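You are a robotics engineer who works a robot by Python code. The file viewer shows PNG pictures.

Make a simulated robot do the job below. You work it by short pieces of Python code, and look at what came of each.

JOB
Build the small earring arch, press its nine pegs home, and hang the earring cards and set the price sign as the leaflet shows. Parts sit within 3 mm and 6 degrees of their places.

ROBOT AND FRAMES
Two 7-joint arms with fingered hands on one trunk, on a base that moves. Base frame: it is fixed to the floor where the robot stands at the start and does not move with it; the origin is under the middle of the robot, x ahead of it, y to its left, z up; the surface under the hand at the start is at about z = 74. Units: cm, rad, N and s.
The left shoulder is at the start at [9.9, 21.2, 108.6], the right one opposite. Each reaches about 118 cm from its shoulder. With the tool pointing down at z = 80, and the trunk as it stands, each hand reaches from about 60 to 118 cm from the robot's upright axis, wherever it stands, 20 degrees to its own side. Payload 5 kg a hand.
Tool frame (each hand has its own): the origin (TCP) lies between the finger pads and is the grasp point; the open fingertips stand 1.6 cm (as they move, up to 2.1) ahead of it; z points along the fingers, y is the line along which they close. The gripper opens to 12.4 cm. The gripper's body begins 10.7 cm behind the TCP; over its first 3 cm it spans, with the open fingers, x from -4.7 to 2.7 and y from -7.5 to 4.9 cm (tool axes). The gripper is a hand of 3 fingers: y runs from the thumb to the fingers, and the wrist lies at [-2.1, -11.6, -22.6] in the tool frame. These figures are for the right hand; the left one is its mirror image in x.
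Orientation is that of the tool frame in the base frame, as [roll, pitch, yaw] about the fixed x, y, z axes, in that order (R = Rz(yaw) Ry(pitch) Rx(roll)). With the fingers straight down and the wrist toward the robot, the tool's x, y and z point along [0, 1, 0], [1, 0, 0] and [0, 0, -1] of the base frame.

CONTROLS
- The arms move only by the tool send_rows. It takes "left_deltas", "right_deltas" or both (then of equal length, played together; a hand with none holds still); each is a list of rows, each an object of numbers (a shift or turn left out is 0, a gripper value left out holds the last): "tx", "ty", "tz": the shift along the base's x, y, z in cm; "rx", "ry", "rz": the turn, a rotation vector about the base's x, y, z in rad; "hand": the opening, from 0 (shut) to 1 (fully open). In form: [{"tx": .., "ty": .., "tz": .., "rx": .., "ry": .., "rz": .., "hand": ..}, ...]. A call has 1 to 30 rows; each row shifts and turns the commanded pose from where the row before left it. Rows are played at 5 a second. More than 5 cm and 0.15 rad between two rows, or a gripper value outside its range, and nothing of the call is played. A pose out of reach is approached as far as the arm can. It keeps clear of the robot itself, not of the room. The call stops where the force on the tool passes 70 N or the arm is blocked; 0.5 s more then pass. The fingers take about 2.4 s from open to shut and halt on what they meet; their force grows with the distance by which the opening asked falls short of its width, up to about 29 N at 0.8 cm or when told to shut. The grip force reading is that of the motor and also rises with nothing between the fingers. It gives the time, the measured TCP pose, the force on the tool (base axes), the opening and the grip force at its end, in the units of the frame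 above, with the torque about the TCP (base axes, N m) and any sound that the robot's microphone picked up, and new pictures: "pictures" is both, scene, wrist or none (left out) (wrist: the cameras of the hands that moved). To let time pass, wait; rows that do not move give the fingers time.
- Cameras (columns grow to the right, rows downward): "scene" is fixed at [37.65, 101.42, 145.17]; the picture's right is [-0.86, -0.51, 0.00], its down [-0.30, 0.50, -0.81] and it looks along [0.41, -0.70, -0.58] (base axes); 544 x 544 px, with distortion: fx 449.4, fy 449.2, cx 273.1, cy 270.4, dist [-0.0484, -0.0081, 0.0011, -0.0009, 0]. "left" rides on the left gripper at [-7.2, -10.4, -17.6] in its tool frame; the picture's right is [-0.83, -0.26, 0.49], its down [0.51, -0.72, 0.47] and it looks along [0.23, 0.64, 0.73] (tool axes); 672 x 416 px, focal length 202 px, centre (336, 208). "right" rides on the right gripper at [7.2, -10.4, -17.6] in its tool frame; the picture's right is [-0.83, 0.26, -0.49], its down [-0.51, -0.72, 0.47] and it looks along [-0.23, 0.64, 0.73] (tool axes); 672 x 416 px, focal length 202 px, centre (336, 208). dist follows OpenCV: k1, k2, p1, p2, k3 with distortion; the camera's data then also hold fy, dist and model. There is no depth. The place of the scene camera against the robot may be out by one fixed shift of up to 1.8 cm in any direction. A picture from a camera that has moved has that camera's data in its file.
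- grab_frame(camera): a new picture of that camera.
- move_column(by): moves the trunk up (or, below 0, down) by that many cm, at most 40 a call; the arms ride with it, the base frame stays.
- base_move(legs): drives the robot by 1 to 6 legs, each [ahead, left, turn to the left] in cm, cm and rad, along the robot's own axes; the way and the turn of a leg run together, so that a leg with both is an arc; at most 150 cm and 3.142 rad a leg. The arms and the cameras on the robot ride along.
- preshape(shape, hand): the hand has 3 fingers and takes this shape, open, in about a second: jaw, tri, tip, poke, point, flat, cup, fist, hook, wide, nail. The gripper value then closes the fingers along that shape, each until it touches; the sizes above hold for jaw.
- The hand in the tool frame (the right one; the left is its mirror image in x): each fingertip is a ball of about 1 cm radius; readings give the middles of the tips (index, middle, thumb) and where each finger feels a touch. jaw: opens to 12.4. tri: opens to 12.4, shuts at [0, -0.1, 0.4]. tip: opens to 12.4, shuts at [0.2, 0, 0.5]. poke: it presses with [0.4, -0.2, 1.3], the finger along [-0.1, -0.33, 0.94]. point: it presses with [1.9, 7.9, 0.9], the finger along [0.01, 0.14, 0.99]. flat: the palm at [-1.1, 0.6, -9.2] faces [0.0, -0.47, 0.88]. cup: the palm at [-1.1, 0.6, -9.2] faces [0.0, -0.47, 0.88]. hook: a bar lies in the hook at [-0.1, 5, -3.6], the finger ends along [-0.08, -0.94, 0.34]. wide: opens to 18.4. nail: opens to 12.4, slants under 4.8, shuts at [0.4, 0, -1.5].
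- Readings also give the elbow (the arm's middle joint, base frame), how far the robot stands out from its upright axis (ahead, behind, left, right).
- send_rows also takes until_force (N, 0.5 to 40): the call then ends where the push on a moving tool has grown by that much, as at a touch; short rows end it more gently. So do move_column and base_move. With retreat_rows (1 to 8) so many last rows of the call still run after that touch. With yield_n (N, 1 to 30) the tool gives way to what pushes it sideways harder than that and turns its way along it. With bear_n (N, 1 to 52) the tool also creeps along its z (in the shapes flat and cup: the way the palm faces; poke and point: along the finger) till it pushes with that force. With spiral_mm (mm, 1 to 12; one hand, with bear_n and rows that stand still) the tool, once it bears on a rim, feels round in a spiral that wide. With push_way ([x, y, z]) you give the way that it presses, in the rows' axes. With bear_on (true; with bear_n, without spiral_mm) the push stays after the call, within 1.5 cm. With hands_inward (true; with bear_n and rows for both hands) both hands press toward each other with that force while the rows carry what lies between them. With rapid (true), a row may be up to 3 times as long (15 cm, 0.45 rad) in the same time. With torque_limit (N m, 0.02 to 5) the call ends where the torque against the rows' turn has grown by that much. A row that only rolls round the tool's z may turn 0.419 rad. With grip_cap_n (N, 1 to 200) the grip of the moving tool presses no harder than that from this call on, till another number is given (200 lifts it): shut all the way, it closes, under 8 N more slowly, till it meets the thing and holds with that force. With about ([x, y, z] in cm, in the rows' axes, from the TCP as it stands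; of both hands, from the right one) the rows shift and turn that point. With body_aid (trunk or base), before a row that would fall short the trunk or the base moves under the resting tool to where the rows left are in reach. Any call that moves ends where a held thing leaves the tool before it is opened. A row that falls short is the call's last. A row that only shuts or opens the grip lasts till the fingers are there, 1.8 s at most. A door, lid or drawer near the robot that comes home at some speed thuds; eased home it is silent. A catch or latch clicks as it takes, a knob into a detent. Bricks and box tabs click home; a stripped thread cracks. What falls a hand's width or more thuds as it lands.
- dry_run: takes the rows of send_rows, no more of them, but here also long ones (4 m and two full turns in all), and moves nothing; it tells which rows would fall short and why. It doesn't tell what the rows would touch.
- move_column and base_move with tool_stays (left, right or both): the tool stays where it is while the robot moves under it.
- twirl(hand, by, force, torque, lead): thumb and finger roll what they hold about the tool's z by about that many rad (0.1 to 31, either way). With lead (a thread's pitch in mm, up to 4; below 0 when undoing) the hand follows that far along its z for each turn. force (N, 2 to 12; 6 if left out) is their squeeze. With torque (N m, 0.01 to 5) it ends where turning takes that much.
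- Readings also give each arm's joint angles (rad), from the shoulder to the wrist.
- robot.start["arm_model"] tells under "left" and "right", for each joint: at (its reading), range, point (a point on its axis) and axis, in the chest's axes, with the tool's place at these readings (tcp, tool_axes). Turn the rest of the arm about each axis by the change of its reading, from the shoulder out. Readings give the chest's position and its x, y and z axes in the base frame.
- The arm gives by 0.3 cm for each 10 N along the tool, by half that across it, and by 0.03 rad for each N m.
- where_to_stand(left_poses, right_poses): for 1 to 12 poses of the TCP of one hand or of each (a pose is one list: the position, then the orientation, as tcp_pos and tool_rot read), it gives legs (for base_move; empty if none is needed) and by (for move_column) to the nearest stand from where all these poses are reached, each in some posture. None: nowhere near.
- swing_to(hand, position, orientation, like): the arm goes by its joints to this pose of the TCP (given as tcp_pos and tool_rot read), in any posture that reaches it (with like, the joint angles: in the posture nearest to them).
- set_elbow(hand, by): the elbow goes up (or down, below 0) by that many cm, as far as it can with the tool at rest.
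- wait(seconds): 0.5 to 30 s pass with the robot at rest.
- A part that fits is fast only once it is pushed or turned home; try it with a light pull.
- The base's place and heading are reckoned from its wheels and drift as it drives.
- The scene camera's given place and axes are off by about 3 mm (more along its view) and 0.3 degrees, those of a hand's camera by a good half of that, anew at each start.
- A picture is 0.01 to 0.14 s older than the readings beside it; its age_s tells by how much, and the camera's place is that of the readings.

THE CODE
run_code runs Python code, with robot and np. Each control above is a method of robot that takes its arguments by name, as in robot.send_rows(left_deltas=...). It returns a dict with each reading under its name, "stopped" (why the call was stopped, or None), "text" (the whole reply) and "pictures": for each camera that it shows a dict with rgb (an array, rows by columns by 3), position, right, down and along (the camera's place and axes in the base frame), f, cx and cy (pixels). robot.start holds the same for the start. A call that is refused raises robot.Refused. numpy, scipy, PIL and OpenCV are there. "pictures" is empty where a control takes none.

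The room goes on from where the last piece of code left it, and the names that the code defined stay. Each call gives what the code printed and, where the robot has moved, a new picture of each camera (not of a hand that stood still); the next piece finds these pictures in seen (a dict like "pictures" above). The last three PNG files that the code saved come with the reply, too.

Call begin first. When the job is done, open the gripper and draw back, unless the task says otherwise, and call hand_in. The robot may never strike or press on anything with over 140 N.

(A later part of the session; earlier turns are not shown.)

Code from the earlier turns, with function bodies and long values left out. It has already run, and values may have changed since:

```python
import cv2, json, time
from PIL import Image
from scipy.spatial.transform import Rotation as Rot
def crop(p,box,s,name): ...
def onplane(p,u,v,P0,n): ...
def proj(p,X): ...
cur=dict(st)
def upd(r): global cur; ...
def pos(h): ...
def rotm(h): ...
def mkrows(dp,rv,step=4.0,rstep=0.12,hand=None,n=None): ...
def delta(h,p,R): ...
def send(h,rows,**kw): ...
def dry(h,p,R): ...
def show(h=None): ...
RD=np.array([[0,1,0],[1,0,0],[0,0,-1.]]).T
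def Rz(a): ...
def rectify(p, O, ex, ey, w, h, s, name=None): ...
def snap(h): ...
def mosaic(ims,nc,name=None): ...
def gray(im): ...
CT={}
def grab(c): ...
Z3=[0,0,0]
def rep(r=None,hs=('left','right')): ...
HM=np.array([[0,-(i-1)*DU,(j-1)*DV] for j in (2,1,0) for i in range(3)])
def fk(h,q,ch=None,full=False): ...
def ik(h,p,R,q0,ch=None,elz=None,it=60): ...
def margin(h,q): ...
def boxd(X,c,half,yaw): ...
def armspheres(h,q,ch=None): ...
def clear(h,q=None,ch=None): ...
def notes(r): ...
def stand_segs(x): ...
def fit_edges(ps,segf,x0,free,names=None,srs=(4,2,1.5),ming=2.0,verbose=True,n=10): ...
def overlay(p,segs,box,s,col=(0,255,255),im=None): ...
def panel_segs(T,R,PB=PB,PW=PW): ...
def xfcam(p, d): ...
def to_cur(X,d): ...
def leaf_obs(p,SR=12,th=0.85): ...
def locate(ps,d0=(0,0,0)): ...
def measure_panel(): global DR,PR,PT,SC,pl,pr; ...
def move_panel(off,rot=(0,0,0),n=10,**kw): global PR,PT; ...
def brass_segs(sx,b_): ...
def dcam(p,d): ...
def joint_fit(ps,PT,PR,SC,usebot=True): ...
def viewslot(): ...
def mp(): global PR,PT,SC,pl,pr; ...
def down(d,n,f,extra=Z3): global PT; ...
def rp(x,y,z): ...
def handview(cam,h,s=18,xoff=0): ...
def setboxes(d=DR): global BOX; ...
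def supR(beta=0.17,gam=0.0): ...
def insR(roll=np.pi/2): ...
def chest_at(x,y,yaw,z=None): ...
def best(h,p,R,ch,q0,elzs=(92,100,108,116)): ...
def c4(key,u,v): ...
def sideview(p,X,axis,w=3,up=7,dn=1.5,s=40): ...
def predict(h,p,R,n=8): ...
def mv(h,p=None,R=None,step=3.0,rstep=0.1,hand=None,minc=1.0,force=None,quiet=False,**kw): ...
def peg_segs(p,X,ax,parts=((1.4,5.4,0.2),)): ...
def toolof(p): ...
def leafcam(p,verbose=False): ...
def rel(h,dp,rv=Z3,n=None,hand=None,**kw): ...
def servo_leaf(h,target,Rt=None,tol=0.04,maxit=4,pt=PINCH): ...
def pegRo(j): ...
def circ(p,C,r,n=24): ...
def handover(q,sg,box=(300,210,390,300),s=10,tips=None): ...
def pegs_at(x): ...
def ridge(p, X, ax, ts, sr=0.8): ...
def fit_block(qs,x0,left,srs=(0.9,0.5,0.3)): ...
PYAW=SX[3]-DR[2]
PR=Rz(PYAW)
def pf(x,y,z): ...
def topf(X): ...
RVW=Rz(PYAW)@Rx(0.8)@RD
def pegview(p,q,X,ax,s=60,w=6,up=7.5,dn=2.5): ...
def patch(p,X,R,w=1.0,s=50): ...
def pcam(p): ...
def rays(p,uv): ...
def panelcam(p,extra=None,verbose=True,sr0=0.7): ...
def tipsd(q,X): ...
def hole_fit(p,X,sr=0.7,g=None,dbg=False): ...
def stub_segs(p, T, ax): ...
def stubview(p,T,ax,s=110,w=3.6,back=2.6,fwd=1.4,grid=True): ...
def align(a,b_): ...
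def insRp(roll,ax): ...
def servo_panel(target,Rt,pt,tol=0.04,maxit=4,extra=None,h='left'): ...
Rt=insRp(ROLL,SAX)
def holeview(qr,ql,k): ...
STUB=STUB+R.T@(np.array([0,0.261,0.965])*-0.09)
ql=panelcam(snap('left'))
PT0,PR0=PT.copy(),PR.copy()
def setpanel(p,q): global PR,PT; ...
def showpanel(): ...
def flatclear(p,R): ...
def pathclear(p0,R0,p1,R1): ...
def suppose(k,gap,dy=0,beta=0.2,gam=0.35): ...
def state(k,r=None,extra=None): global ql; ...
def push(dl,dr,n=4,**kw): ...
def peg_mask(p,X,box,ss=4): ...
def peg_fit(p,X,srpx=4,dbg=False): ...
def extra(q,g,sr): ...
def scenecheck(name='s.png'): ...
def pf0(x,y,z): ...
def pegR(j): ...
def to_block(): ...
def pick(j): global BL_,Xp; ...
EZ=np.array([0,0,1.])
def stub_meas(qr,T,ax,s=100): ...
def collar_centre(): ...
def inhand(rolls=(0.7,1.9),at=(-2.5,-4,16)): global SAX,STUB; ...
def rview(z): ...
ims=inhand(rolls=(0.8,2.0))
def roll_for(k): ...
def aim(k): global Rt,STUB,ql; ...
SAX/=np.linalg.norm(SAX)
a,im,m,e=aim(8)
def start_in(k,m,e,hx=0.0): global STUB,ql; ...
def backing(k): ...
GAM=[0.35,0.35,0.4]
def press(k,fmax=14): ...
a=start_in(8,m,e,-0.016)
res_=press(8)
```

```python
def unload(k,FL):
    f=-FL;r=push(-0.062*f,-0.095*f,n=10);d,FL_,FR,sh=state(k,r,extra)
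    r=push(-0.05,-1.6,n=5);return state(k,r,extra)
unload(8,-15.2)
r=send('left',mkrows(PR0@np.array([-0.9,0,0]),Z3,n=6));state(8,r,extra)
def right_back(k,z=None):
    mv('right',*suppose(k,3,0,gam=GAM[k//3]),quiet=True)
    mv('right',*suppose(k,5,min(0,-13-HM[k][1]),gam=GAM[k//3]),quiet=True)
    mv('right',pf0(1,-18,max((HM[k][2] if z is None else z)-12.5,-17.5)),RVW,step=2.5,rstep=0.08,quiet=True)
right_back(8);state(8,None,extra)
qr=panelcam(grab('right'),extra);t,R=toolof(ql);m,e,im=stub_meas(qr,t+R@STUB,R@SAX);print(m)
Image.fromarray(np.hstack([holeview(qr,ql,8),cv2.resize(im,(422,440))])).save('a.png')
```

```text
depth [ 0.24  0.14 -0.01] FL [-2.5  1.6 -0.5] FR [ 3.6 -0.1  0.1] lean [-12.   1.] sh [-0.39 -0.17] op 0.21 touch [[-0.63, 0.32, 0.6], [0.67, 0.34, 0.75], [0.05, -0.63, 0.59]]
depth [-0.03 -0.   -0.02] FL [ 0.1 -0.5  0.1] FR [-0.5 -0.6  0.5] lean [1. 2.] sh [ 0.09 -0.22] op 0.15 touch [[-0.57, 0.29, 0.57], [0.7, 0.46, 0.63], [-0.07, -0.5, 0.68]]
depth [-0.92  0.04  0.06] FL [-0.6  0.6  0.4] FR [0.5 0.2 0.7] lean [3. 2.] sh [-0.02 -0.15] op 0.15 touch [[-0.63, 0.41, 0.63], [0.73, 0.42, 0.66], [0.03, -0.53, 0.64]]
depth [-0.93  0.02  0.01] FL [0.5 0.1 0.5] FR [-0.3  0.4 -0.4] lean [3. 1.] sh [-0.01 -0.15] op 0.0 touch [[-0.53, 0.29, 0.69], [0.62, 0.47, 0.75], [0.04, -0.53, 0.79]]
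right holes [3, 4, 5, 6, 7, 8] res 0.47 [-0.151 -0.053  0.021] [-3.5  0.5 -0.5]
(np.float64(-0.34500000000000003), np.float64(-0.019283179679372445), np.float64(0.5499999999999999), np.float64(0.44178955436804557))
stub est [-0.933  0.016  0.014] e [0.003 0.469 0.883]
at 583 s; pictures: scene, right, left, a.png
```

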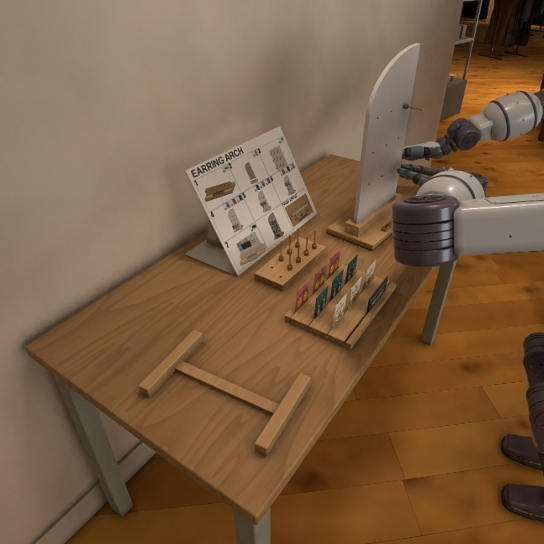

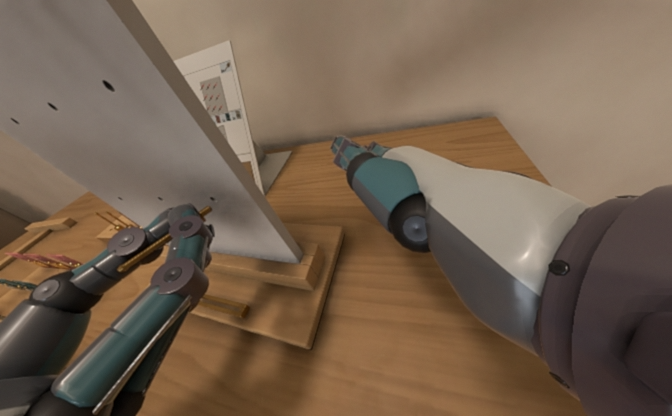

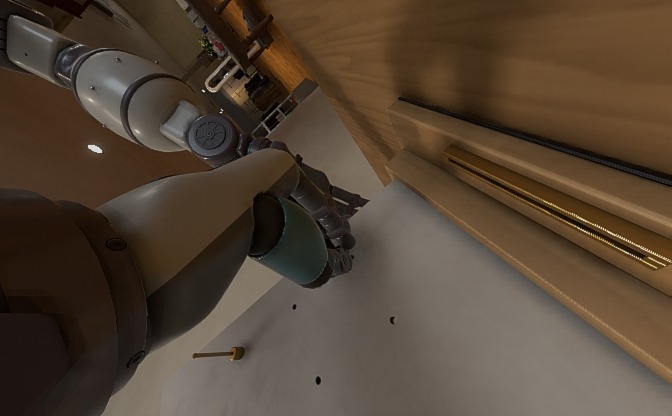

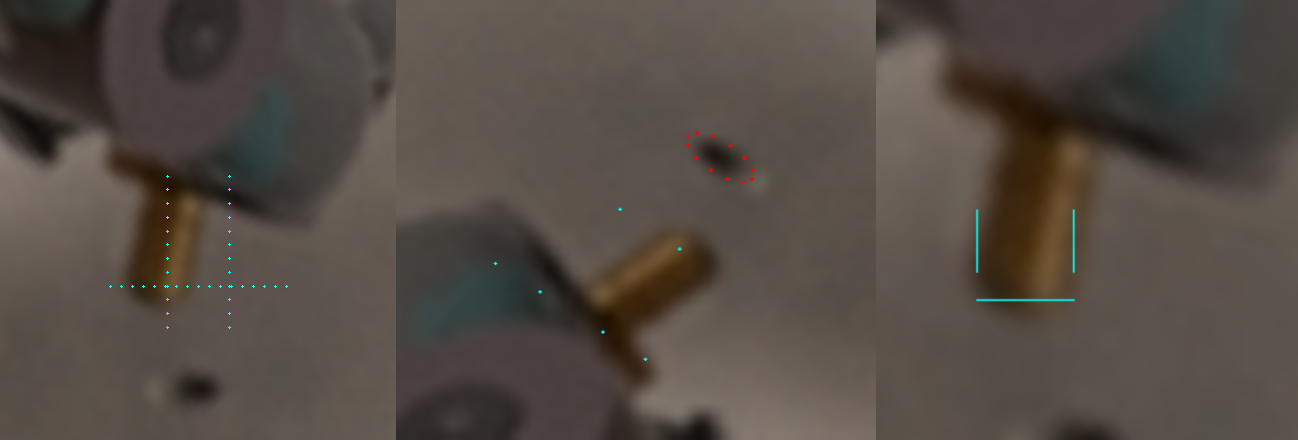

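```python
PIV=np.array([0.05,0.17,0.55])
def inhand(rolls=(0.8,1.4,2.0),at=(-2.5,-4,16),S0=(0.0,0.15,2.62)):
    global STUB,SAX
    STUB=np.array(S0,float);ax0=(STUB-PIV)/np.linalg.norm(STUB-PIV);ims=[];shots=[]
    c=(pos('left')-PT0)@PR0
    if c[0]>-9.5: mv('left',pf0(-10,c[1],c[2]),quiet=True)
    mv('left',pf0(-10,at[1],at[2]),PR0@insRp(rolls[0]+0.3,EZ),quiet=True);rview(16)
    for ro in rolls:
        Rt=insRp(ro,EZ);mv('left',pf0(*(np.array(at)-Rt@STUB)),PR0@Rt,quiet=True)
        p=snap('left');ql=panelcam(p,extra,verbose=False);setpanel(p,ql);pr_=grab('right');shots.append((ql,panelcam(pr_,extra,verbose=False),pr_))
    mv('left',pf0(-10,at[1],at[2]),PR0@insRp(1.6,EZ),quiet=True)
    # the right camera stood still, up to small shifts that the pictures show: express all in the first one
    g0=gray(shots[0][2]['rgb'])[60:260,110:300];qrs=[]
    for ql,qr,pr_ in shots:
        sh,_=cv2.phaseCorrelate(g0.astype(np.float64),gray(pr_['rgb'])[60:260,110:300].astype(np.float64),cv2.createHanningWindow((190,200),cv2.CV_64F));qrs.append((qr,np.array(sh)))
    ref_=np.array([0,-6,12.]);T0=np.array(at,float)
    mean_uv=np.mean([proj(q,T0)[0]-s_ for q,s_ in qrs],0)
    print('right shifts',[s_.round(2) for _,s_ in qrs],[(proj(q,T0)[0]-s_-mean_uv).round(2) for q,s_ in qrs])
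    for it in range(2):
        A=[];b_=[];ims=[]
        for (ql,qr,pr_),(q,s_) in zip(shots,qrs):
            q=dict(q);dd=mean_uv+s_-proj(q,T0)[0];q['cx']+=dd[0];q['cy']+=dd[1]
            t,R=toolof(ql);T=t+R@STUB;ax=R@ax0;m,e,im=stub_meas(q,T,ax);ims.append(im)
            v=T-q['position'];v=v-(v@ax)*ax;v/=np.linalg.norm(v)
            A+=[R.T@e,(ax0-m[3]*(R.T@v))*0.5];b_+=[m[0]+0.012,m[1]*0.5]
        d=np.linalg.lstsq(np.array(A),np.array(b_),rcond=None)[0];STUB=STUB+d;ax0=(STUB-PIV)/np.linalg.norm(STUB-PIV)
    SAX=ax0;print('STUB',STUB,'res',np.array(A)@d-b_,'ax',SAX)
    return ims
t,R=toolof(ql);S0=STUB+R.T@(e*m[0])+[0,0.2,0];print(S0)
ims=inhand(S0=S0);mosaic([cv2.resize(i,None,fx=2,fy=2) for i in ims],3,'a.png');rep(upd(robot.wait(seconds=0.5)),['left'])
```

```text
[-0.388  0.586  2.637]
right shifts [array([0., 0.]), array([ 0.37, -0.1 ]), array([ 0.21, -0.13])] [array([-0.71,  0.51]), array([-0.57, -0.53]), array([1.28, 0.02])]
STUB [-0.33   0.484  2.648] res [ 0.002  0.008 -0.001  0.005  0.    -0.012] ax [-0.176  0.146  0.974]
left [ 61.41 -27.19 115.79] F [0.2, 0.3, -0.8] M [0.01, 0.01, 0.0] op 0.0 g 8.1 touch [[-0.55, 0.29, 0.69], [0.61, 0.36, 0.7], [0.0, -0.49, 0.76]] tips [[-1.18, 0.58, 0.52], [1.18, 0.74, 0.44], [0.06, -1.19, 0.29]]
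at 597 s; pictures: scene, right, left, a.png
```

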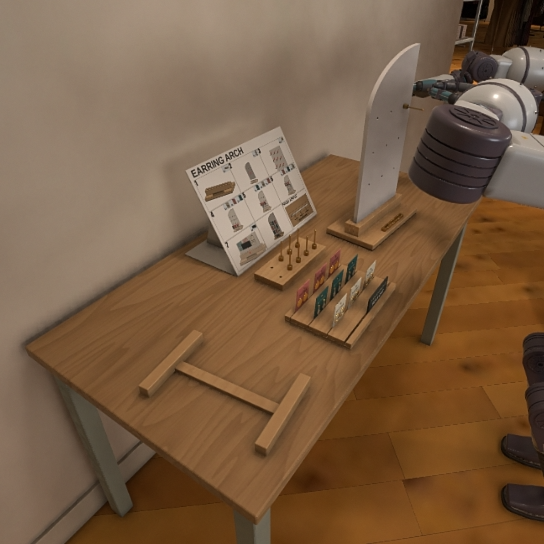

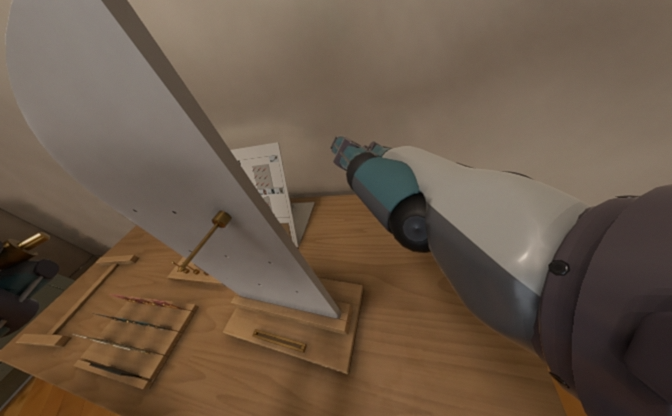

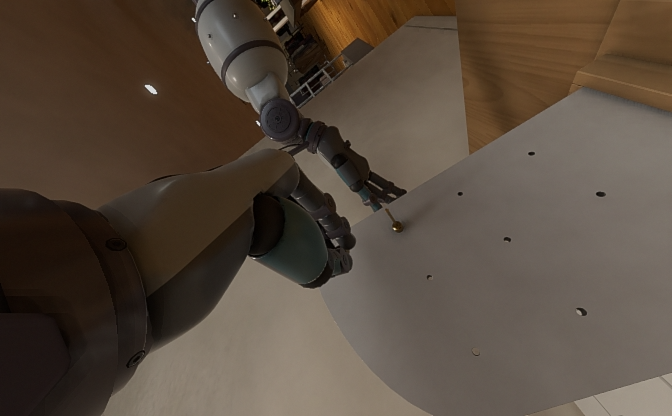

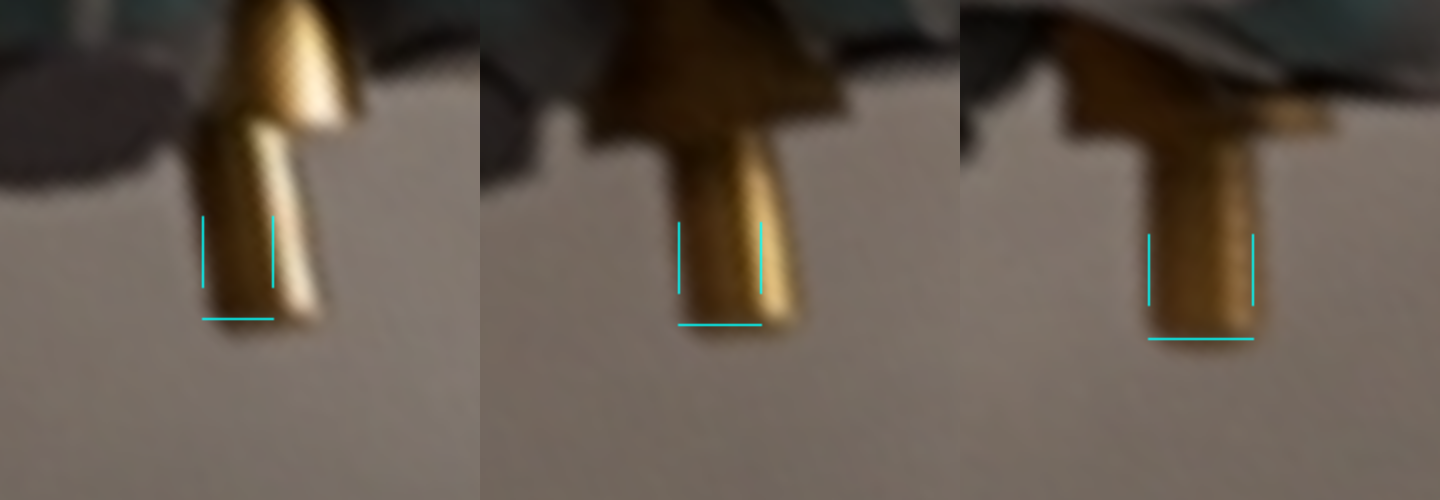

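```python
def stub_meas(qr,T,ax,s=100):
    im,e=stubview(qr,T,ax,s=s,w=2.4,back=1.6,fwd=0.9,grid=False);f=cv2.GaussianBlur(im.astype(np.float32),(0,0),1.0)
    def dist(a,bg): 
        d=a-bg;l=d.mean(-1,keepdims=True);return np.sqrt(l[...,0]**2+3*((d-l)**2).sum(-1))
    bg0=np.median(np.concatenate([f[110:200,:20],f[110:200,-20:]]).reshape(-1,3),0)
    pr_=dist(f[100:125].mean(0),bg0);c0=np.convolve(np.minimum(pr_,np.percentile(pr_,85)),np.ones(57),'same').argmax()
    def edges(y,c0):
        row=f[y-5:y+6].mean(0);out=[]
        for sg in (-1,1):
            a=int(np.clip(c0+sg*52,4,235));bg=row[a-4:a+5].mean(0);idx=np.arange(a,c0-sg*5,-sg);D=dist(row[idx],bg)
            i0=np.argmax(D>0.3*np.percentile(D,85));pk=D[i0:i0+14].max();i=np.argmax(D>0.5*pk)
            out.append(idx[i]+sg*(D[i]-0.5*pk)/max(D[i]-D[i-1],1e-3))
        return out
    col=dist(f[:,c0-22:c0+23],bg0);col=np.percentile(col,70,axis=1);ref_=np.median(col[100:125]);yy=120
    while yy<245 and col[yy]>0.5*ref_: yy+=1
    ys=np.arange(yy-75,yy-20,8);E=[]
    for y in ys:
        ed=edges(y,c0);E.append(ed)
    E=np.array(E);C=E.mean(1);Wd=E[:,1]-E[:,0];ok=np.abs(Wd-np.median(Wd))<5
    sl,ic=np.polyfit(ys[ok],C[ok],1)
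    v=T-qr['position'];el=np.arcsin(v@ax/np.linalg.norm(v));ye=yy-27*np.tan(abs(el))
    im=im.copy()
    for y,ed,o in zip(ys,E,ok):
        for x_ in ed: cv2.circle(im,(int(round(x_)),int(y)),1,(0,255,255) if o else (255,0,0),-1)
    cv2.line(im,(c0-20,yy),(c0+20,yy),(0,255,255),1)
    ym=ys[ok].mean()
    return ((sl*ym+ic)/s-1.2+0.5*sl*(ye-ym)/s,ye/s-1.6,np.median(Wd)/s,np.tan(el),sl),e,im
def inhand_shots(rolls,at):
    shots=[];c=(pos('left')-PT0)@PR0
    if c[0]>-9.5: mv('left',pf0(-10,c[1],c[2]),quiet=True)
    mv('left',pf0(-10,at[1],at[2]),PR0@insRp(rolls[0]+0.3,EZ),quiet=True);rview(16)
    for ro in rolls:
        Rt=insRp(ro,EZ);mv('left',pf0(*(np.array(at)-Rt@np.array([0,0.15,2.6]))),PR0@Rt,quiet=True)
        p=snap('left');ql=panelcam(p,extra,verbose=False);setpanel(p,ql);pr_=grab('right');shots.append((ql,panelcam(pr_,extra,verbose=False),pr_))
    mv('left',pf0(-10,at[1],at[2]),PR0@insRp(1.6,EZ),quiet=True)
    return shots
def img_shift(a,b_,box=(110,60,300,260)):
    x0,y0,x1,y1=box;A=cv2.GaussianBlur(gray(a['rgb']),(0,0),1)[y0:y1,x0:x1];B=cv2.GaussianBlur(gray(b_['rgb']),(0,0),1)[y0:y1,x0:x1]
    hp=lambda g:g-cv2.GaussianBlur(g,(0,0),4)
    W=np.eye(2,3,dtype=np.float32);_,W=cv2.findTransformECC(hp(A),hp(B),W,cv2.MOTION_TRANSLATION,(3,50,1e-5),None,1);return W[:,2].astype(float)
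def inhand_solve(shots,at,S0=(0.0,0.15,2.62),A0=EZ):
    global STUB,SAX
    STUB=np.array(S0,float);ax0=np.array(A0,float);T0=np.array(at,float)
    sh=[img_shift(shots[0][2],s_[2]) for s_ in shots];mean_uv=np.mean([proj(s_[1],T0)[0]-d for s_,d in zip(shots,sh)],0)
    for it in range(3):
        A=[];b_=[];ims=[];Es=[];sl=[];ws=[]
        for (ql,qr,pr_),s_ in zip(shots,sh):
            q=dict(qr);dd=mean_uv+s_-proj(q,T0)[0];q['cx']+=dd[0];q['cy']+=dd[1]
            t,R=toolof(ql);T=t+R@STUB;ax=R@ax0;m,e,im=stub_meas(q,T,ax);ims.append(im)
            v=T-q['position'];v=v-(v@ax)*ax;v/=np.linalg.norm(v)
            A+=[R.T@e,(ax0-m[3]*(R.T@v))*0.4];b_+=[m[0],m[1]*0.4];Es.append(R.T@e);sl.append(m[4]);ws.append(m[2])
        d=np.linalg.lstsq(np.array(A),np.array(b_),rcond=None)[0];STUB=STUB+d
        da=np.linalg.lstsq(np.vstack([Es,ax0,np.eye(3)*0.3]),np.concatenate([sl,[0],0.3*((STUB-PIV)/np.linalg.norm(STUB-PIV)-ax0)]),rcond=None)[0];ax0=ax0+da;ax0/=np.linalg.norm(ax0)
    SAX=ax0;print('shifts',np.round(sh,2).tolist(),'STUB',STUB,'res',np.array(A)@d-b_,'ax',SAX,'slopes',np.round(sl,3),'w',np.round(ws,2))
    return ims
AT=(-2.5,-4,16);shots=inhand_shots((0.8,1.4,2.0),AT)
ims=inhand_solve(shots,AT,STUB,SAX);mosaic([cv2.resize(i,None,fx=2,fy=2) for i in ims],3,'a.png');
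```

```text
shifts [[0.0, -0.0], [0.36, 0.26], [0.21, 0.39]] STUB [-0.32   0.565  2.757] res [ 0.01   0.018 -0.016  0.001  0.01  -0.019] ax [-0.051  0.273  0.961] slopes [ 0.016 -0.005 -0.001] w [0.5  0.55 0.56]
at 607 s; pictures: scene, a.png
```

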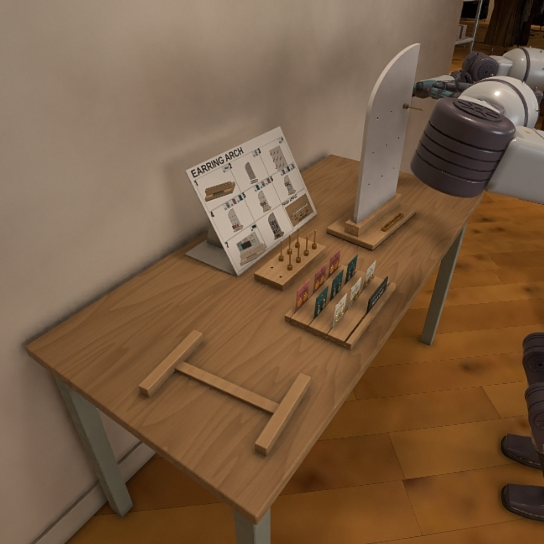

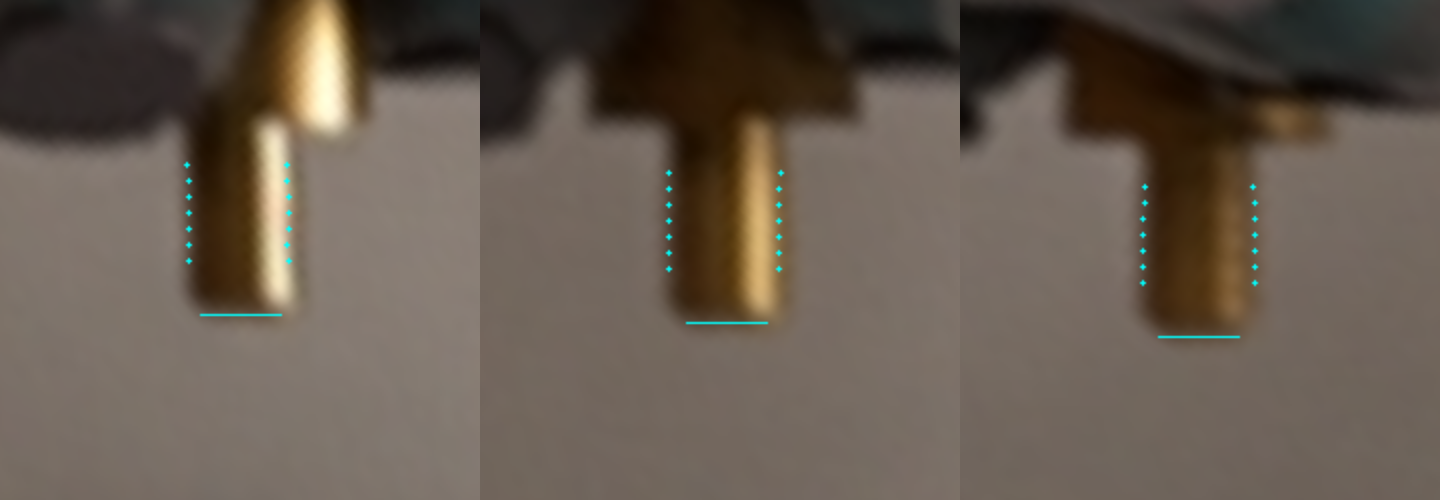

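```python
_sm=stub_meas
def stub_meas(qr,T,ax,s=100):
    m,e,im=_sm(qr,T,ax,s);g=gray(im);c=int((m[0]+1.2)*s);y=int((m[1]+1.6)*s)
    dl=g[y-50:y-20,c-22:c-12].mean();dr=g[y-50:y-20,c+12:c+22].mean();sg=1 if dl<dr else -1
    wgt=np.clip(abs(dl-dr)/40,0,1)
    return (m[0]+sg*wgt*(0.565-m[2])/2,)+tuple(m[1:]),e,im
ims=inhand_solve(shots,AT,STUB,SAX)
a,im,m,e=aim(8);Image.fromarray(np.hstack([a,cv2.resize(im,(422,440))])).save('a.png')
```

```text
shifts [[0.0, -0.0], [0.36, 0.26], [0.21, 0.39]] STUB [-0.303  0.591  2.745] res [ 0.005  0.017 -0.008  0.001  0.005 -0.019] ax [-0.051  0.275  0.96 ] slopes [ 0.018 -0.004  0.001] w [0.5  0.55 0.56]
left at [ 59.94 -31.02  90.32] clr ('table', 8.4, 13) el [51.99, 17.12, 104.05] mj 0.3
  ! heard: thud
Traceback (most recent call last):
  File "code83", line 9, in <module>
    a,im,m,e=aim(8);Image.fromarray(np.hstack([a,cv2.resize(im,(422,440))])).save('a.png')
             ~~~^^^
  File "code78", line 7, in aim
    mv('right',pf0(1,-18,max(HM[k][2]-12.5,-17.5)),RVW,quiet=True)
    ~~^^^^^^^^^^^^^^^^^^^^^^^^^^^^^^^^^^^^^^^^^^^^^^^^^^^^^^^^^^^^
  File "code53", line 19, in mv
    if r['stopped']: raise RuntimeError('stopped: '+r['stopped'])
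                     ^^^^^^^^^^^^^^^^^^^^^^^^^^^^^^^^^^^^^^^^^^^^
RuntimeError: stopped: stopped in row 5 (left hand): the held thing left the tool; the commanded pose is now the measured one
at 610 s; pictures: scene, right, left
```

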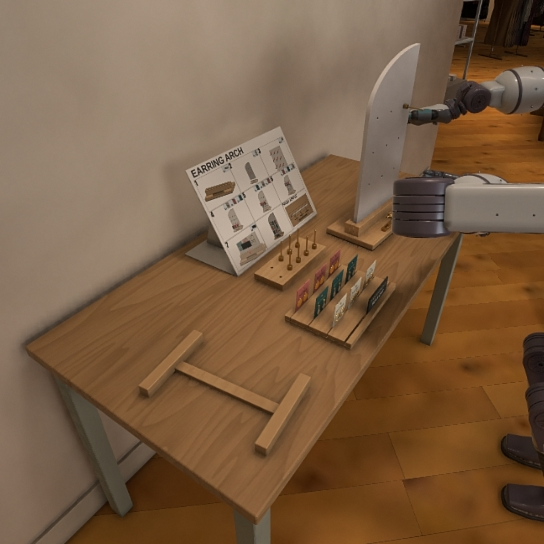

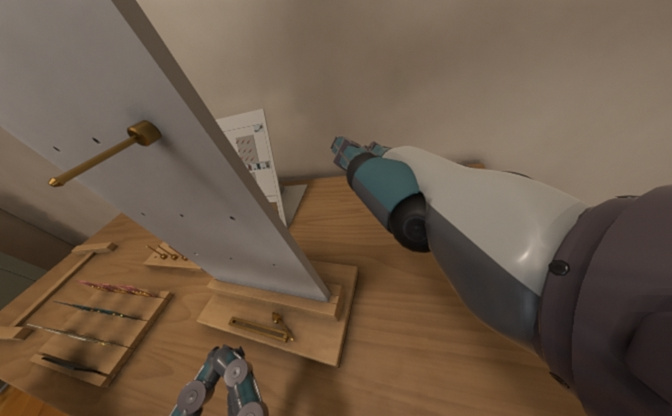

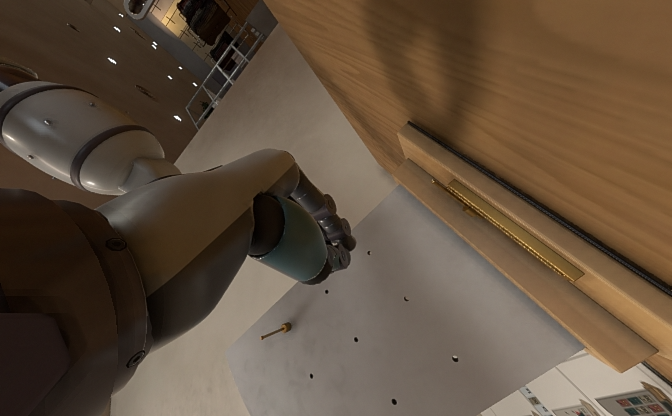

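```python
rep(upd(robot.wait(seconds=2)))
mv('left',pf0(-14,4,2),PR0@insRp(1.6,EZ),hand=0.25)
mv('right',pf0(-1,-20,-16),RVW)
pr=snap('right');qr=panelcam(pr,extra)
crop(pr,(120,220,400,416),5,'a.png')
Image.fromarray(rectify(qr,[2,6,-22.6],[0,-1,0],[-1,0,0],22,13,50)).save('b.png')
```

```text
left [ 60.13 -30.88  90.31] F [0.3, 0.3, -0.2] M [-0.02, 0.0, -0.01] op 0.0 g 8.1 touch None tips [[-1.15, 0.44, 0.57], [1.32, 0.32, 0.41], [0.07, -0.66, 0.17]]
right [ 70.04 -42.72  94.3 ] F [-0.4, 0.2, 0.9] M [0.01, 0.0, -0.01] op 11.92 g 0.1 touch None tips [[1.61, 11.81, -2.97], [-1.46, 13.05, -2.4], [5.1, 6.93, -5.74]]
left at [ 58.88 -18.64 101.74] clr ('cards', 16.7, 13) el [41.95, 39.46, 114.16] mj 0.01
right at [ 67.53 -44.45  83.65] clr ('panel', 13.3, 15) el [17.91, -81.56, 113.87] mj 0.39
right holes [3, 4, 5, 6, 7, 8] res 0.49 [0.071 0.096 0.298] [-3.1  0.3  0.6]
at 616 s; pictures: scene, right, left, a.png, b.png
```

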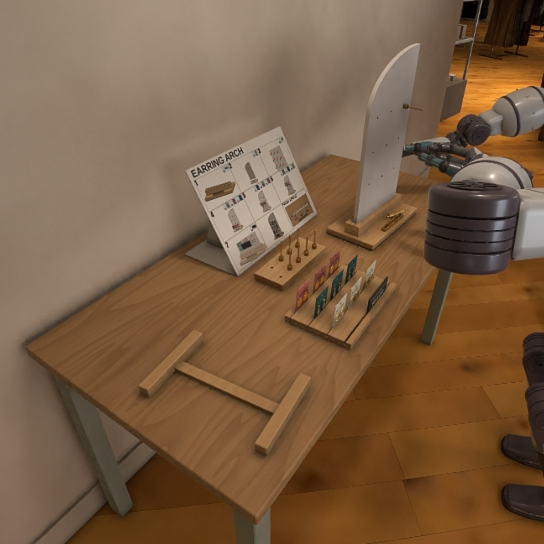

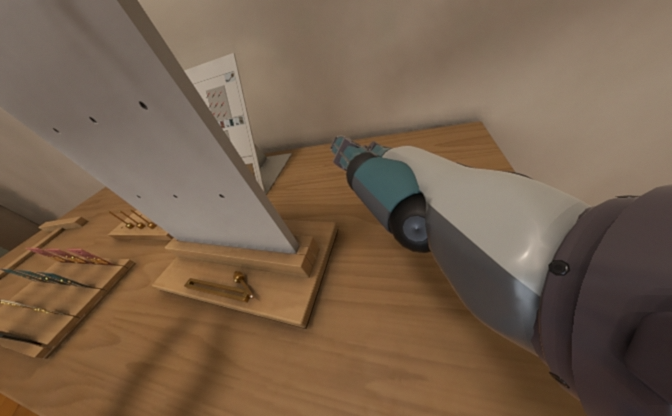

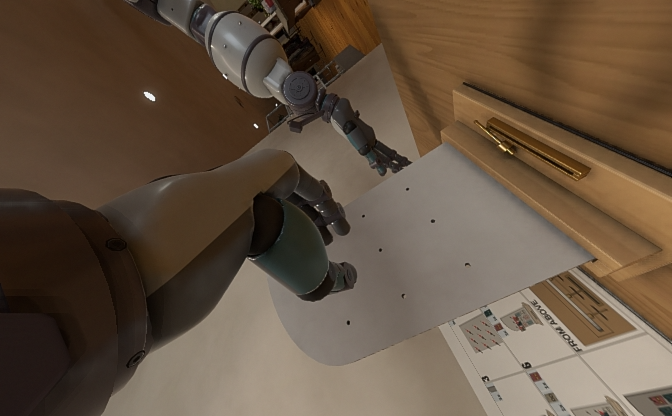

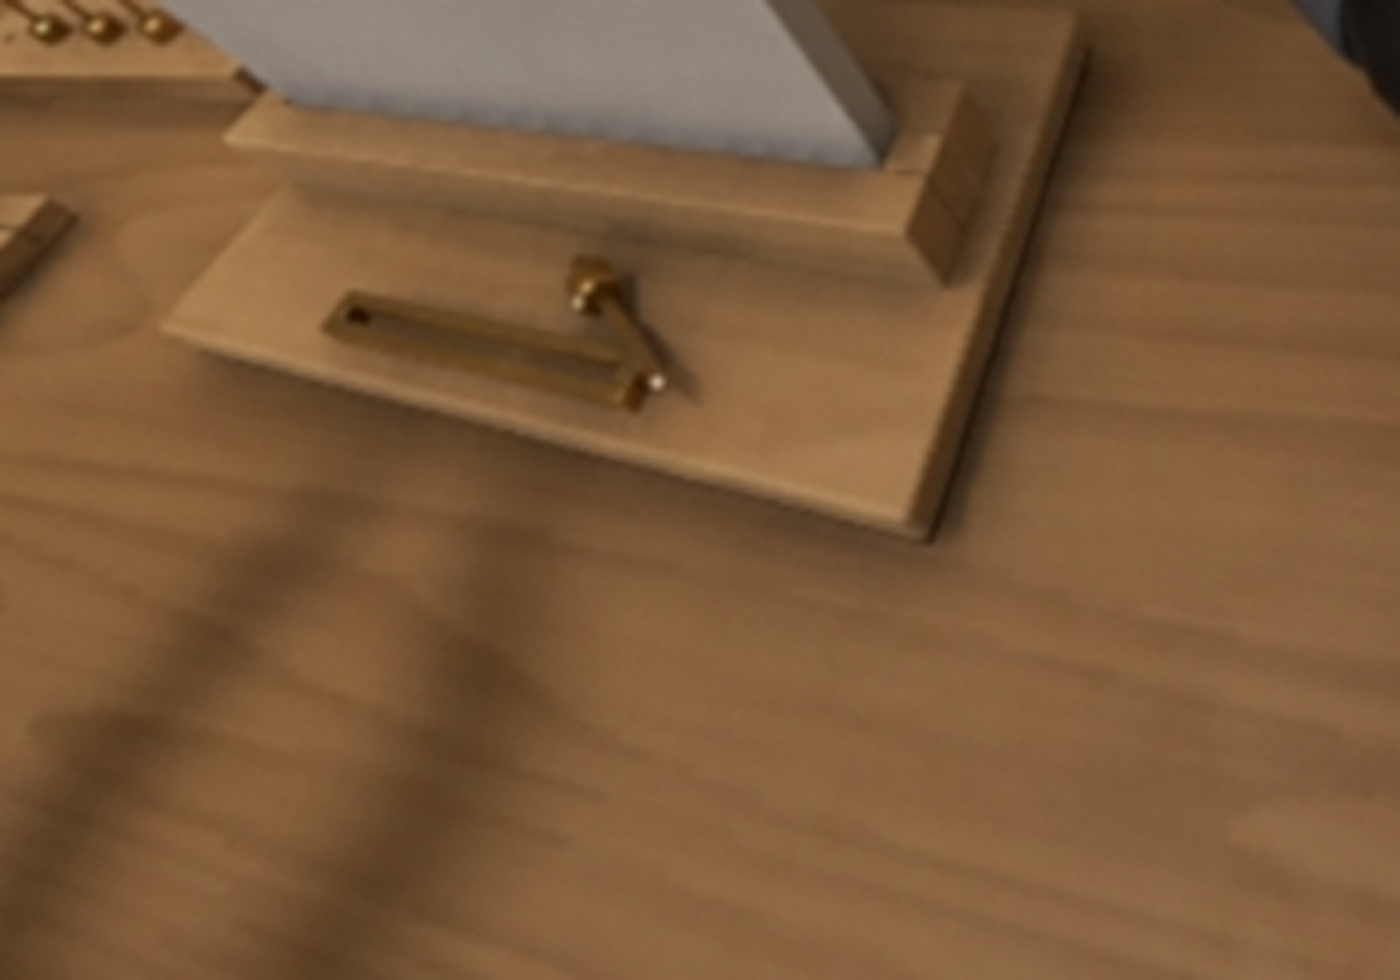

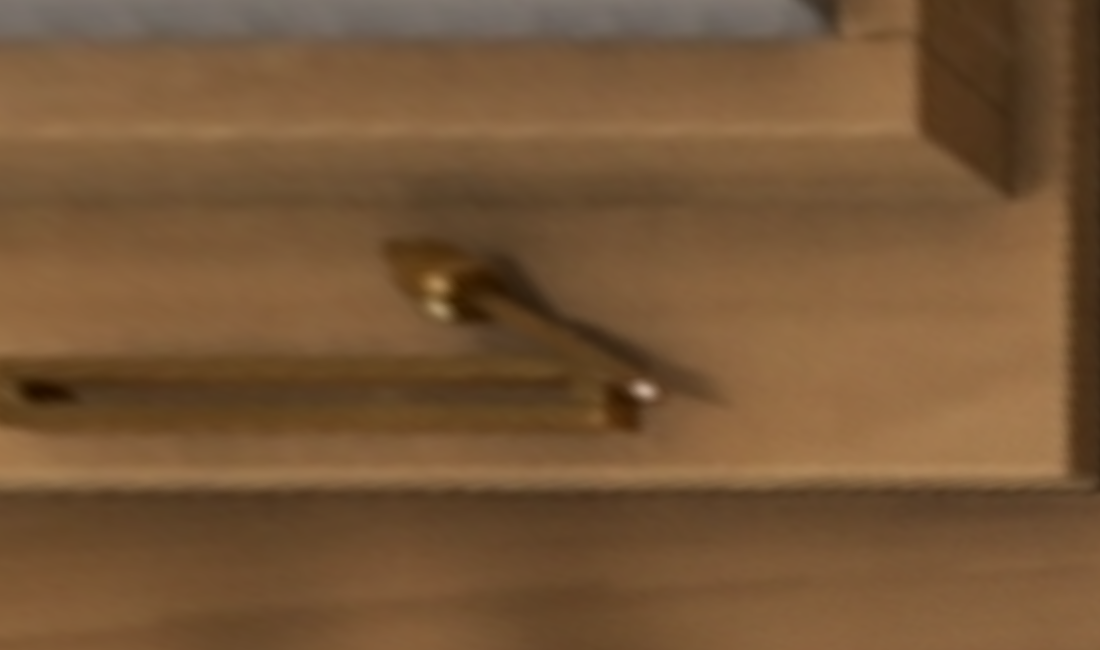

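```python
mv('left',pf0(-14,25,6),PR0@insRp(1.3,EZ))
mv('right',pf0(-12,-22,-8),Rz(PYAW+0.15)@RD)
upd(robot.preshape(shape='point',hand='right'));upd(robot.wait(seconds=1));print(cur['right_fingertips'])
FT=np.array([1.8,7.7,0.0]);RPo=Rz(0.15)@RD@np.eye(3)
mv('right',pf0(*(np.array([-6,-6,-14])-RPo@FT)),PR0@RPo)
pr=snap('right');qr1=panelcam(pr,extra);setpanel(pr,qr1);showpanel()
mv('right',pf0(*(np.array([-4,1.5,-17.5])-RPo@FT)),PR0@RPo)
qr2=panelcam(snap('right'),extra);t,R=toolof(qr2);print(t+R@FT,qr1['position'],qr2['position'])
mosaic([rectify(q,[1,6,-22.8],[0,-1,0],[-1,0,0],18,10,50) for q in (qr1,qr2)],1,'a.png');
```

```text
resid left [ 3.186 19.034  3.641] [-0.268  0.043 -0.001]
left at [ 59.23 -16.99 102.06] clr ('cards', 16.0, 13) el [40.14, 41.15, 113.87] mj 0.0
right at [ 56.34 -44.59  91.67] clr ('panel', 12.5, 15) el [17.39, -81.45, 115.01] mj 0.01
[[1.85, 7.77, -0.06], [-1.39, -0.89, -6.89], [2.33, 3.73, -3.29]]
resid right [ 0.652 12.233 -5.549] [ 0.001 -0.004 -0.   ]
right at [ 56.66 -43.74  91.25] clr ('panel', 11.8, 15) el [18.93, -81.39, 113.78] mj 0.0
right holes [4, 5, 6, 7, 8] res 0.57 [-0.019 -0.086  0.09 ] [-0.8 -4.   2.4]
panel lean/yaw [ 0.3  3.4 -1.7] shift [ 0.12  -0.048  0.129]
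resid right [ 0.364  0.926 -0.319] [-0.067  0.026 -0.055]
right at [ 60.19 -25.38  82.52] clr ('panel', 8.3, 15) el [37.82, -72.43, 100.89] mj 0.05
right holes [4, 5, 6, 7] res 0.49 [ 0.002  0.2   -0.036] [-1.1  0.1 -3.4]
[ -4.379   1.097 -16.917] [-23.42  -15.272   8.854] [-23.688   1.581   0.222]
at 625 s; pictures: scene, right, left, a.png
```

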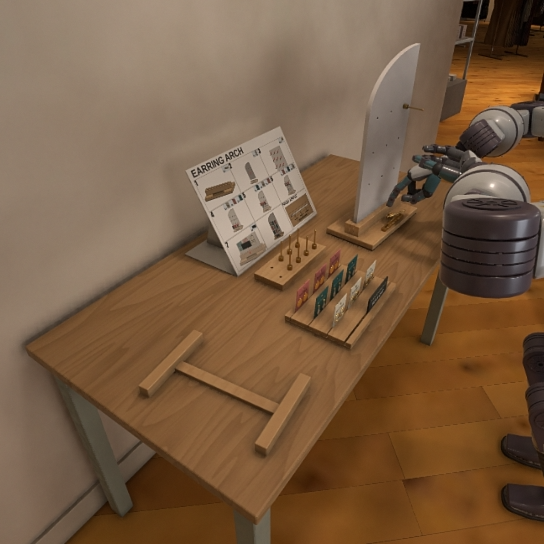

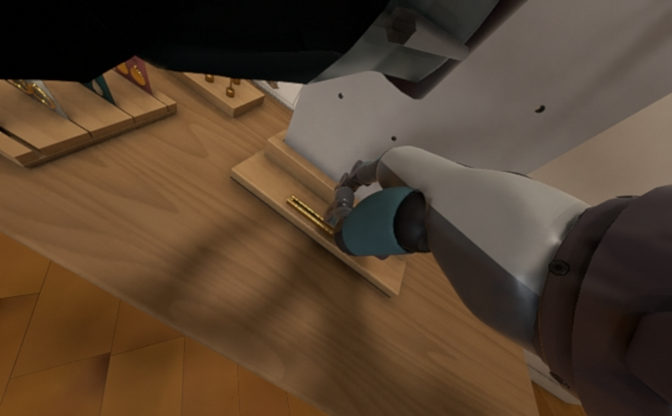

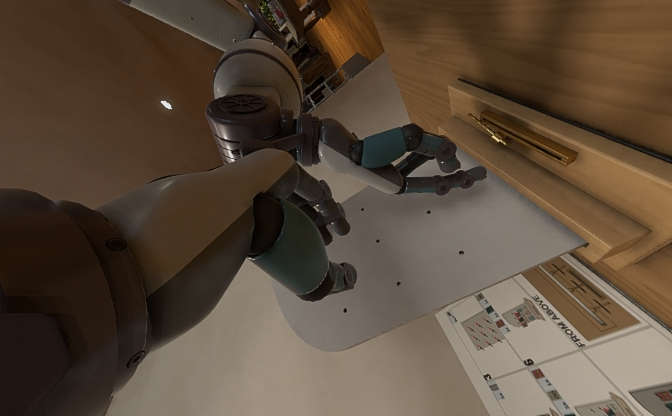

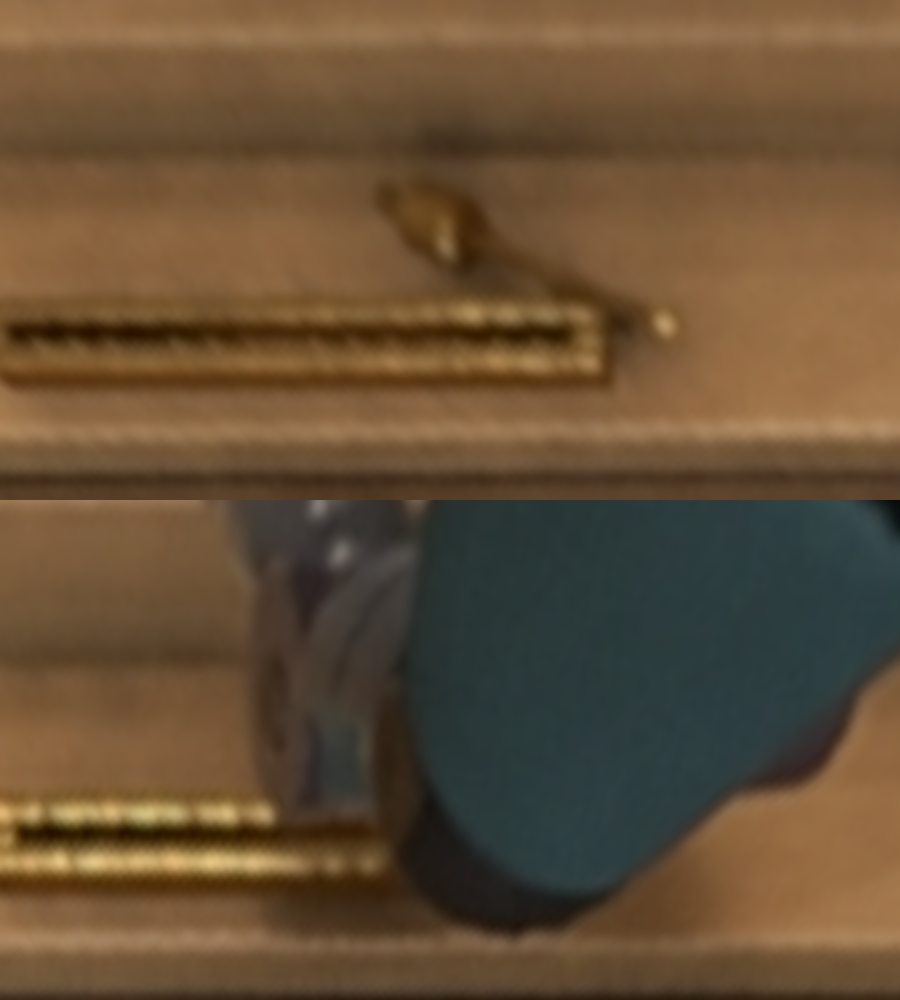

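```python
_mv=mv
def mv(h,p=None,R=None,**kw):
    if p is None: p=pos(h)
    if R is None: R=rotm(h)
    r=_mv(h,p,R,**kw);dp,rv=delta(h,p,R)
    if np.linalg.norm(dp)>1.0 or np.linalg.norm(rv)>0.06: raise RuntimeError('fell short')
    return r
rep(upd(robot.wait(seconds=0.5)))
print(dry('left',pf0(-9,14,7),rotm('left'))[:200])
mv('left',pf0(-9,14,7));mv('left',pf0(-7,24,6),PR0@insRp(1.4,EZ));show()
```

```text
left [ 59.61 -16.59 101.76] F [10.5, 17.4, -7.0] M [0.23, -0.73, -1.74] op 3.17 g 0.1 touch [[-0.9, 4.55, -10.11], [0.83, 4.76, -10.5], None] tips [[-1.16, 2.51, 0.51], [1.27, 2.46, 0.39], [-0.03, -2.72, 0.41]]
right [ 60.16 -25.4   82.5 ] F [-9.6, -18.0, 8.0] M [3.82, -1.13, 2.67] op 11.86 g 0.0 touch None tips [[1.85, 7.77, -0.06], [-1.39, -0.89, -6.89], [2.33, 3.73, -3.29]]
every row is in reach
left fingertips at the last pose, as now bent (base frame): [[65.2, -12.7, 105.7], [65.1, -12.7, 108.2], [66.0, -7.5, 106.9]]
resid left [ 0.309  0.286 -0.289] [ 0.012 -0.021 -0.04 ]
left at [ 65.17  -9.93 106.99] clr ('cards', 15.5, 13) el [33.17, 47.29, 117.12] mj 0.1
left at [ 69.13  -0.33 105.78] clr ('cards', 12.0, 13) el [24.91, 52.0, 109.1] mj 0.21
left [ 69.13  -0.33 105.78] [1.585, -1.406, 1.39] F [0.3, 0.0, 0.9] M [0.02, 0.0, 0.01] open 3.13 grip 0.0 q [2.03, 1.096, -1.581, 2.304, -0.663, -0.309, 0.654] el [24.91, 52.0, 109.1]
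right [ 60.68 -24.3   82.08] [-3.141, 0.003, 1.55] F [0.6, -0.2, -0.3] M [-0.02, 0.01, -0.02] open 11.86 grip 0.0 q [1.651, 1.035, -1.218, 2.429, 0.684, -1.627, 1.429] el [41.23, -69.64, 100.01]
at 629 s; pictures: scene, right, left
```

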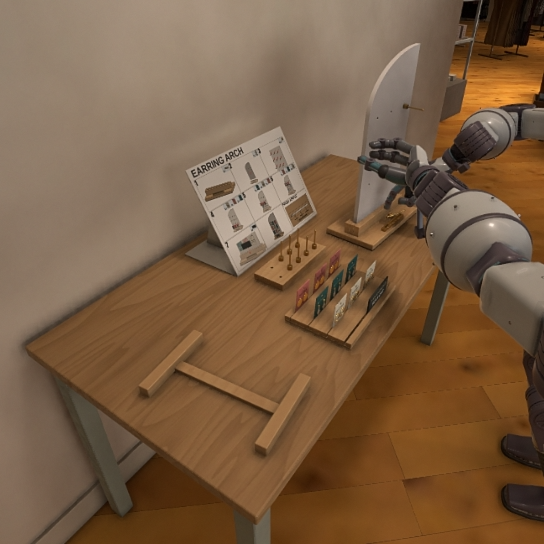

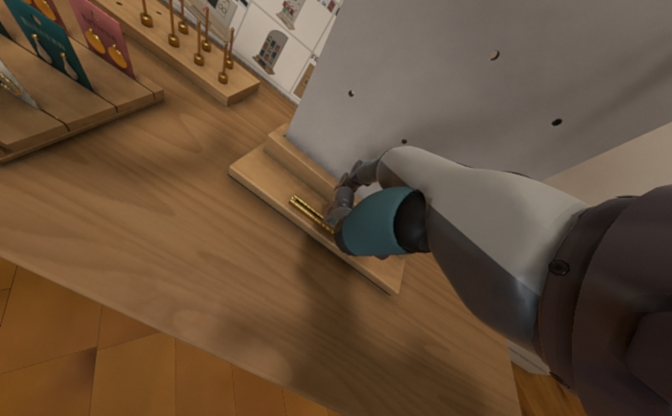

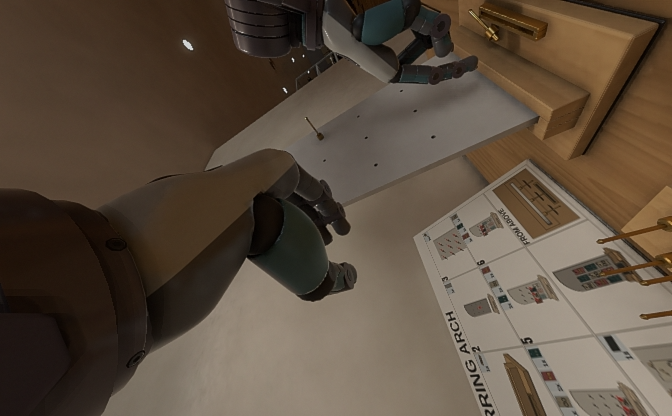

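```python
def allspheres(h,q):
    S_,r_=armspheres(h,q);P_,R=fk(h,q);sx=1 if h=='right' else -1
    tips=np.array(cur[h+'_fingertips'],float);kn=np.array([[0.8*sx,3.7,-10.3],[-1.5*sx,3.7,-10.3],[0,-4,-8]])
    X=np.vstack([tips,(tips+kn)/2+[[0,1.5,0],[0,1.5,0],[0,-1.2,0]],kn,[(CT[h][0]+np.array([-1.5*sx,-8,-18]))/2]])
    return np.vstack([S_,P_+X@R.T]),np.concatenate([r_,[1.2]*3,[2]*3,[2]*3,[2]])
def armarm(h,q):
    o='left' if h=='right' else 'right';A,ra=allspheres(h,q);B,rb_=allspheres(o,cur[o+'_joint angles'])
    return (np.linalg.norm(A[:,None]-B[None],axis=2)-ra[:,None]-rb_[None]).min()
def mv(h,p=None,R=None,step=3.0,rstep=0.1,hand=None,minc=1.0,mina=1.5,quiet=False,fmax=6,**kw):
    if p is None: p=pos(h)
    if R is None: R=rotm(h)
    q=np.array(cur[h+'_joint angles']);dp,rv=delta(h,p,R);c0=min(minc,clear(h)[1]-0.3)
    for f in np.linspace(0,1,11)[1:]:
        q,e,_=ik(h,pos(h)+dp*f,Rot.from_rotvec(rv*f).as_matrix()@rotm(h),q,it=20);c=clear(h,q)
        if c[1]<c0: raise RuntimeError('clearance %s at %.1f'%(c,f))
        a=armarm(h,q)
        if a<mina: raise RuntimeError('arm-arm %.1f at %.1f'%(a,f))
    rows=mkrows(dp,rv,step,rstep,hand)
    t_=robot.dry_run(**{h+'_deltas':rows if len(rows)<=30 else mkrows(dp,rv,n=30)})['text']
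    if not t_.startswith('every row'): raise RuntimeError(t_[:300])
    for i in range(0,len(rows),8):
        r=upd(robot.send_rows(**{h+'_deltas':rows[i:i+8]},**kw));notes(r)
        if r['stopped']: raise RuntimeError('stopped: '+r['stopped'])
        c=clear(h)
        if c[1]<c0: raise RuntimeError('near %s'%(c,))
        if np.linalg.norm(cur[h+'_wrist_force'])>fmax: raise RuntimeError('force %s'%cur[h+'_wrist_force'])
    dp,rv=delta(h,p,R)
    if np.linalg.norm(dp)>1.0 or np.linalg.norm(rv)>0.06: raise RuntimeError('fell short %s %s'%(dp,rv))
    if not quiet: print(h,'at',pos(h),'clr',clear(h),'aa %.1f'%armarm(h,cur[h+'_joint angles']),'el',cur[h+'_elbow'],'mj',margin(h,np.array(cur[h+'_joint angles'])).min().round(2))
    return r
Rtp=RPo
q=servo_panel([-3.35,0.8,-19.5],Rtp,FT,tol=0.1,maxit=3,extra=extra,h='right')
r=send('right',mkrows(PR@np.array([0,0,-3.3]),Z3,n=16),until_force=1.5);rep(r,['right'])
q=panelcam(snap('right'),extra);t,R=toolof(q);print(t+R@FT)
```

```text
servo err [-0.012  0.044  0.003] [2.4 1.8 1. ] 1 sd [0.062 0.015 0.016]
STOP stopped in row 16 (right hand): the force on the tool changed by as much as was asked; the commanded pose now lies on the row's line, as far along as the tool got
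right [ 60.98 -25.44  77.07] F [0.0, 0.1, 1.0] M [0.03, -0.1, -0.01] op 11.86 g 0.1 touch [[1.94, 7.83, 0.8], None, None] tips [[1.81, 7.79, -0.04], [-1.39, -0.89, -6.89], [2.33, 3.73, -3.29]]
right holes [5, 6, 7, 8] res 0.2 [0.114 0.041 0.087] [ 0.8  3.6 -0.7]
[ -3.372   0.759 -22.61 ]
at 636 s; pictures: scene, right
```

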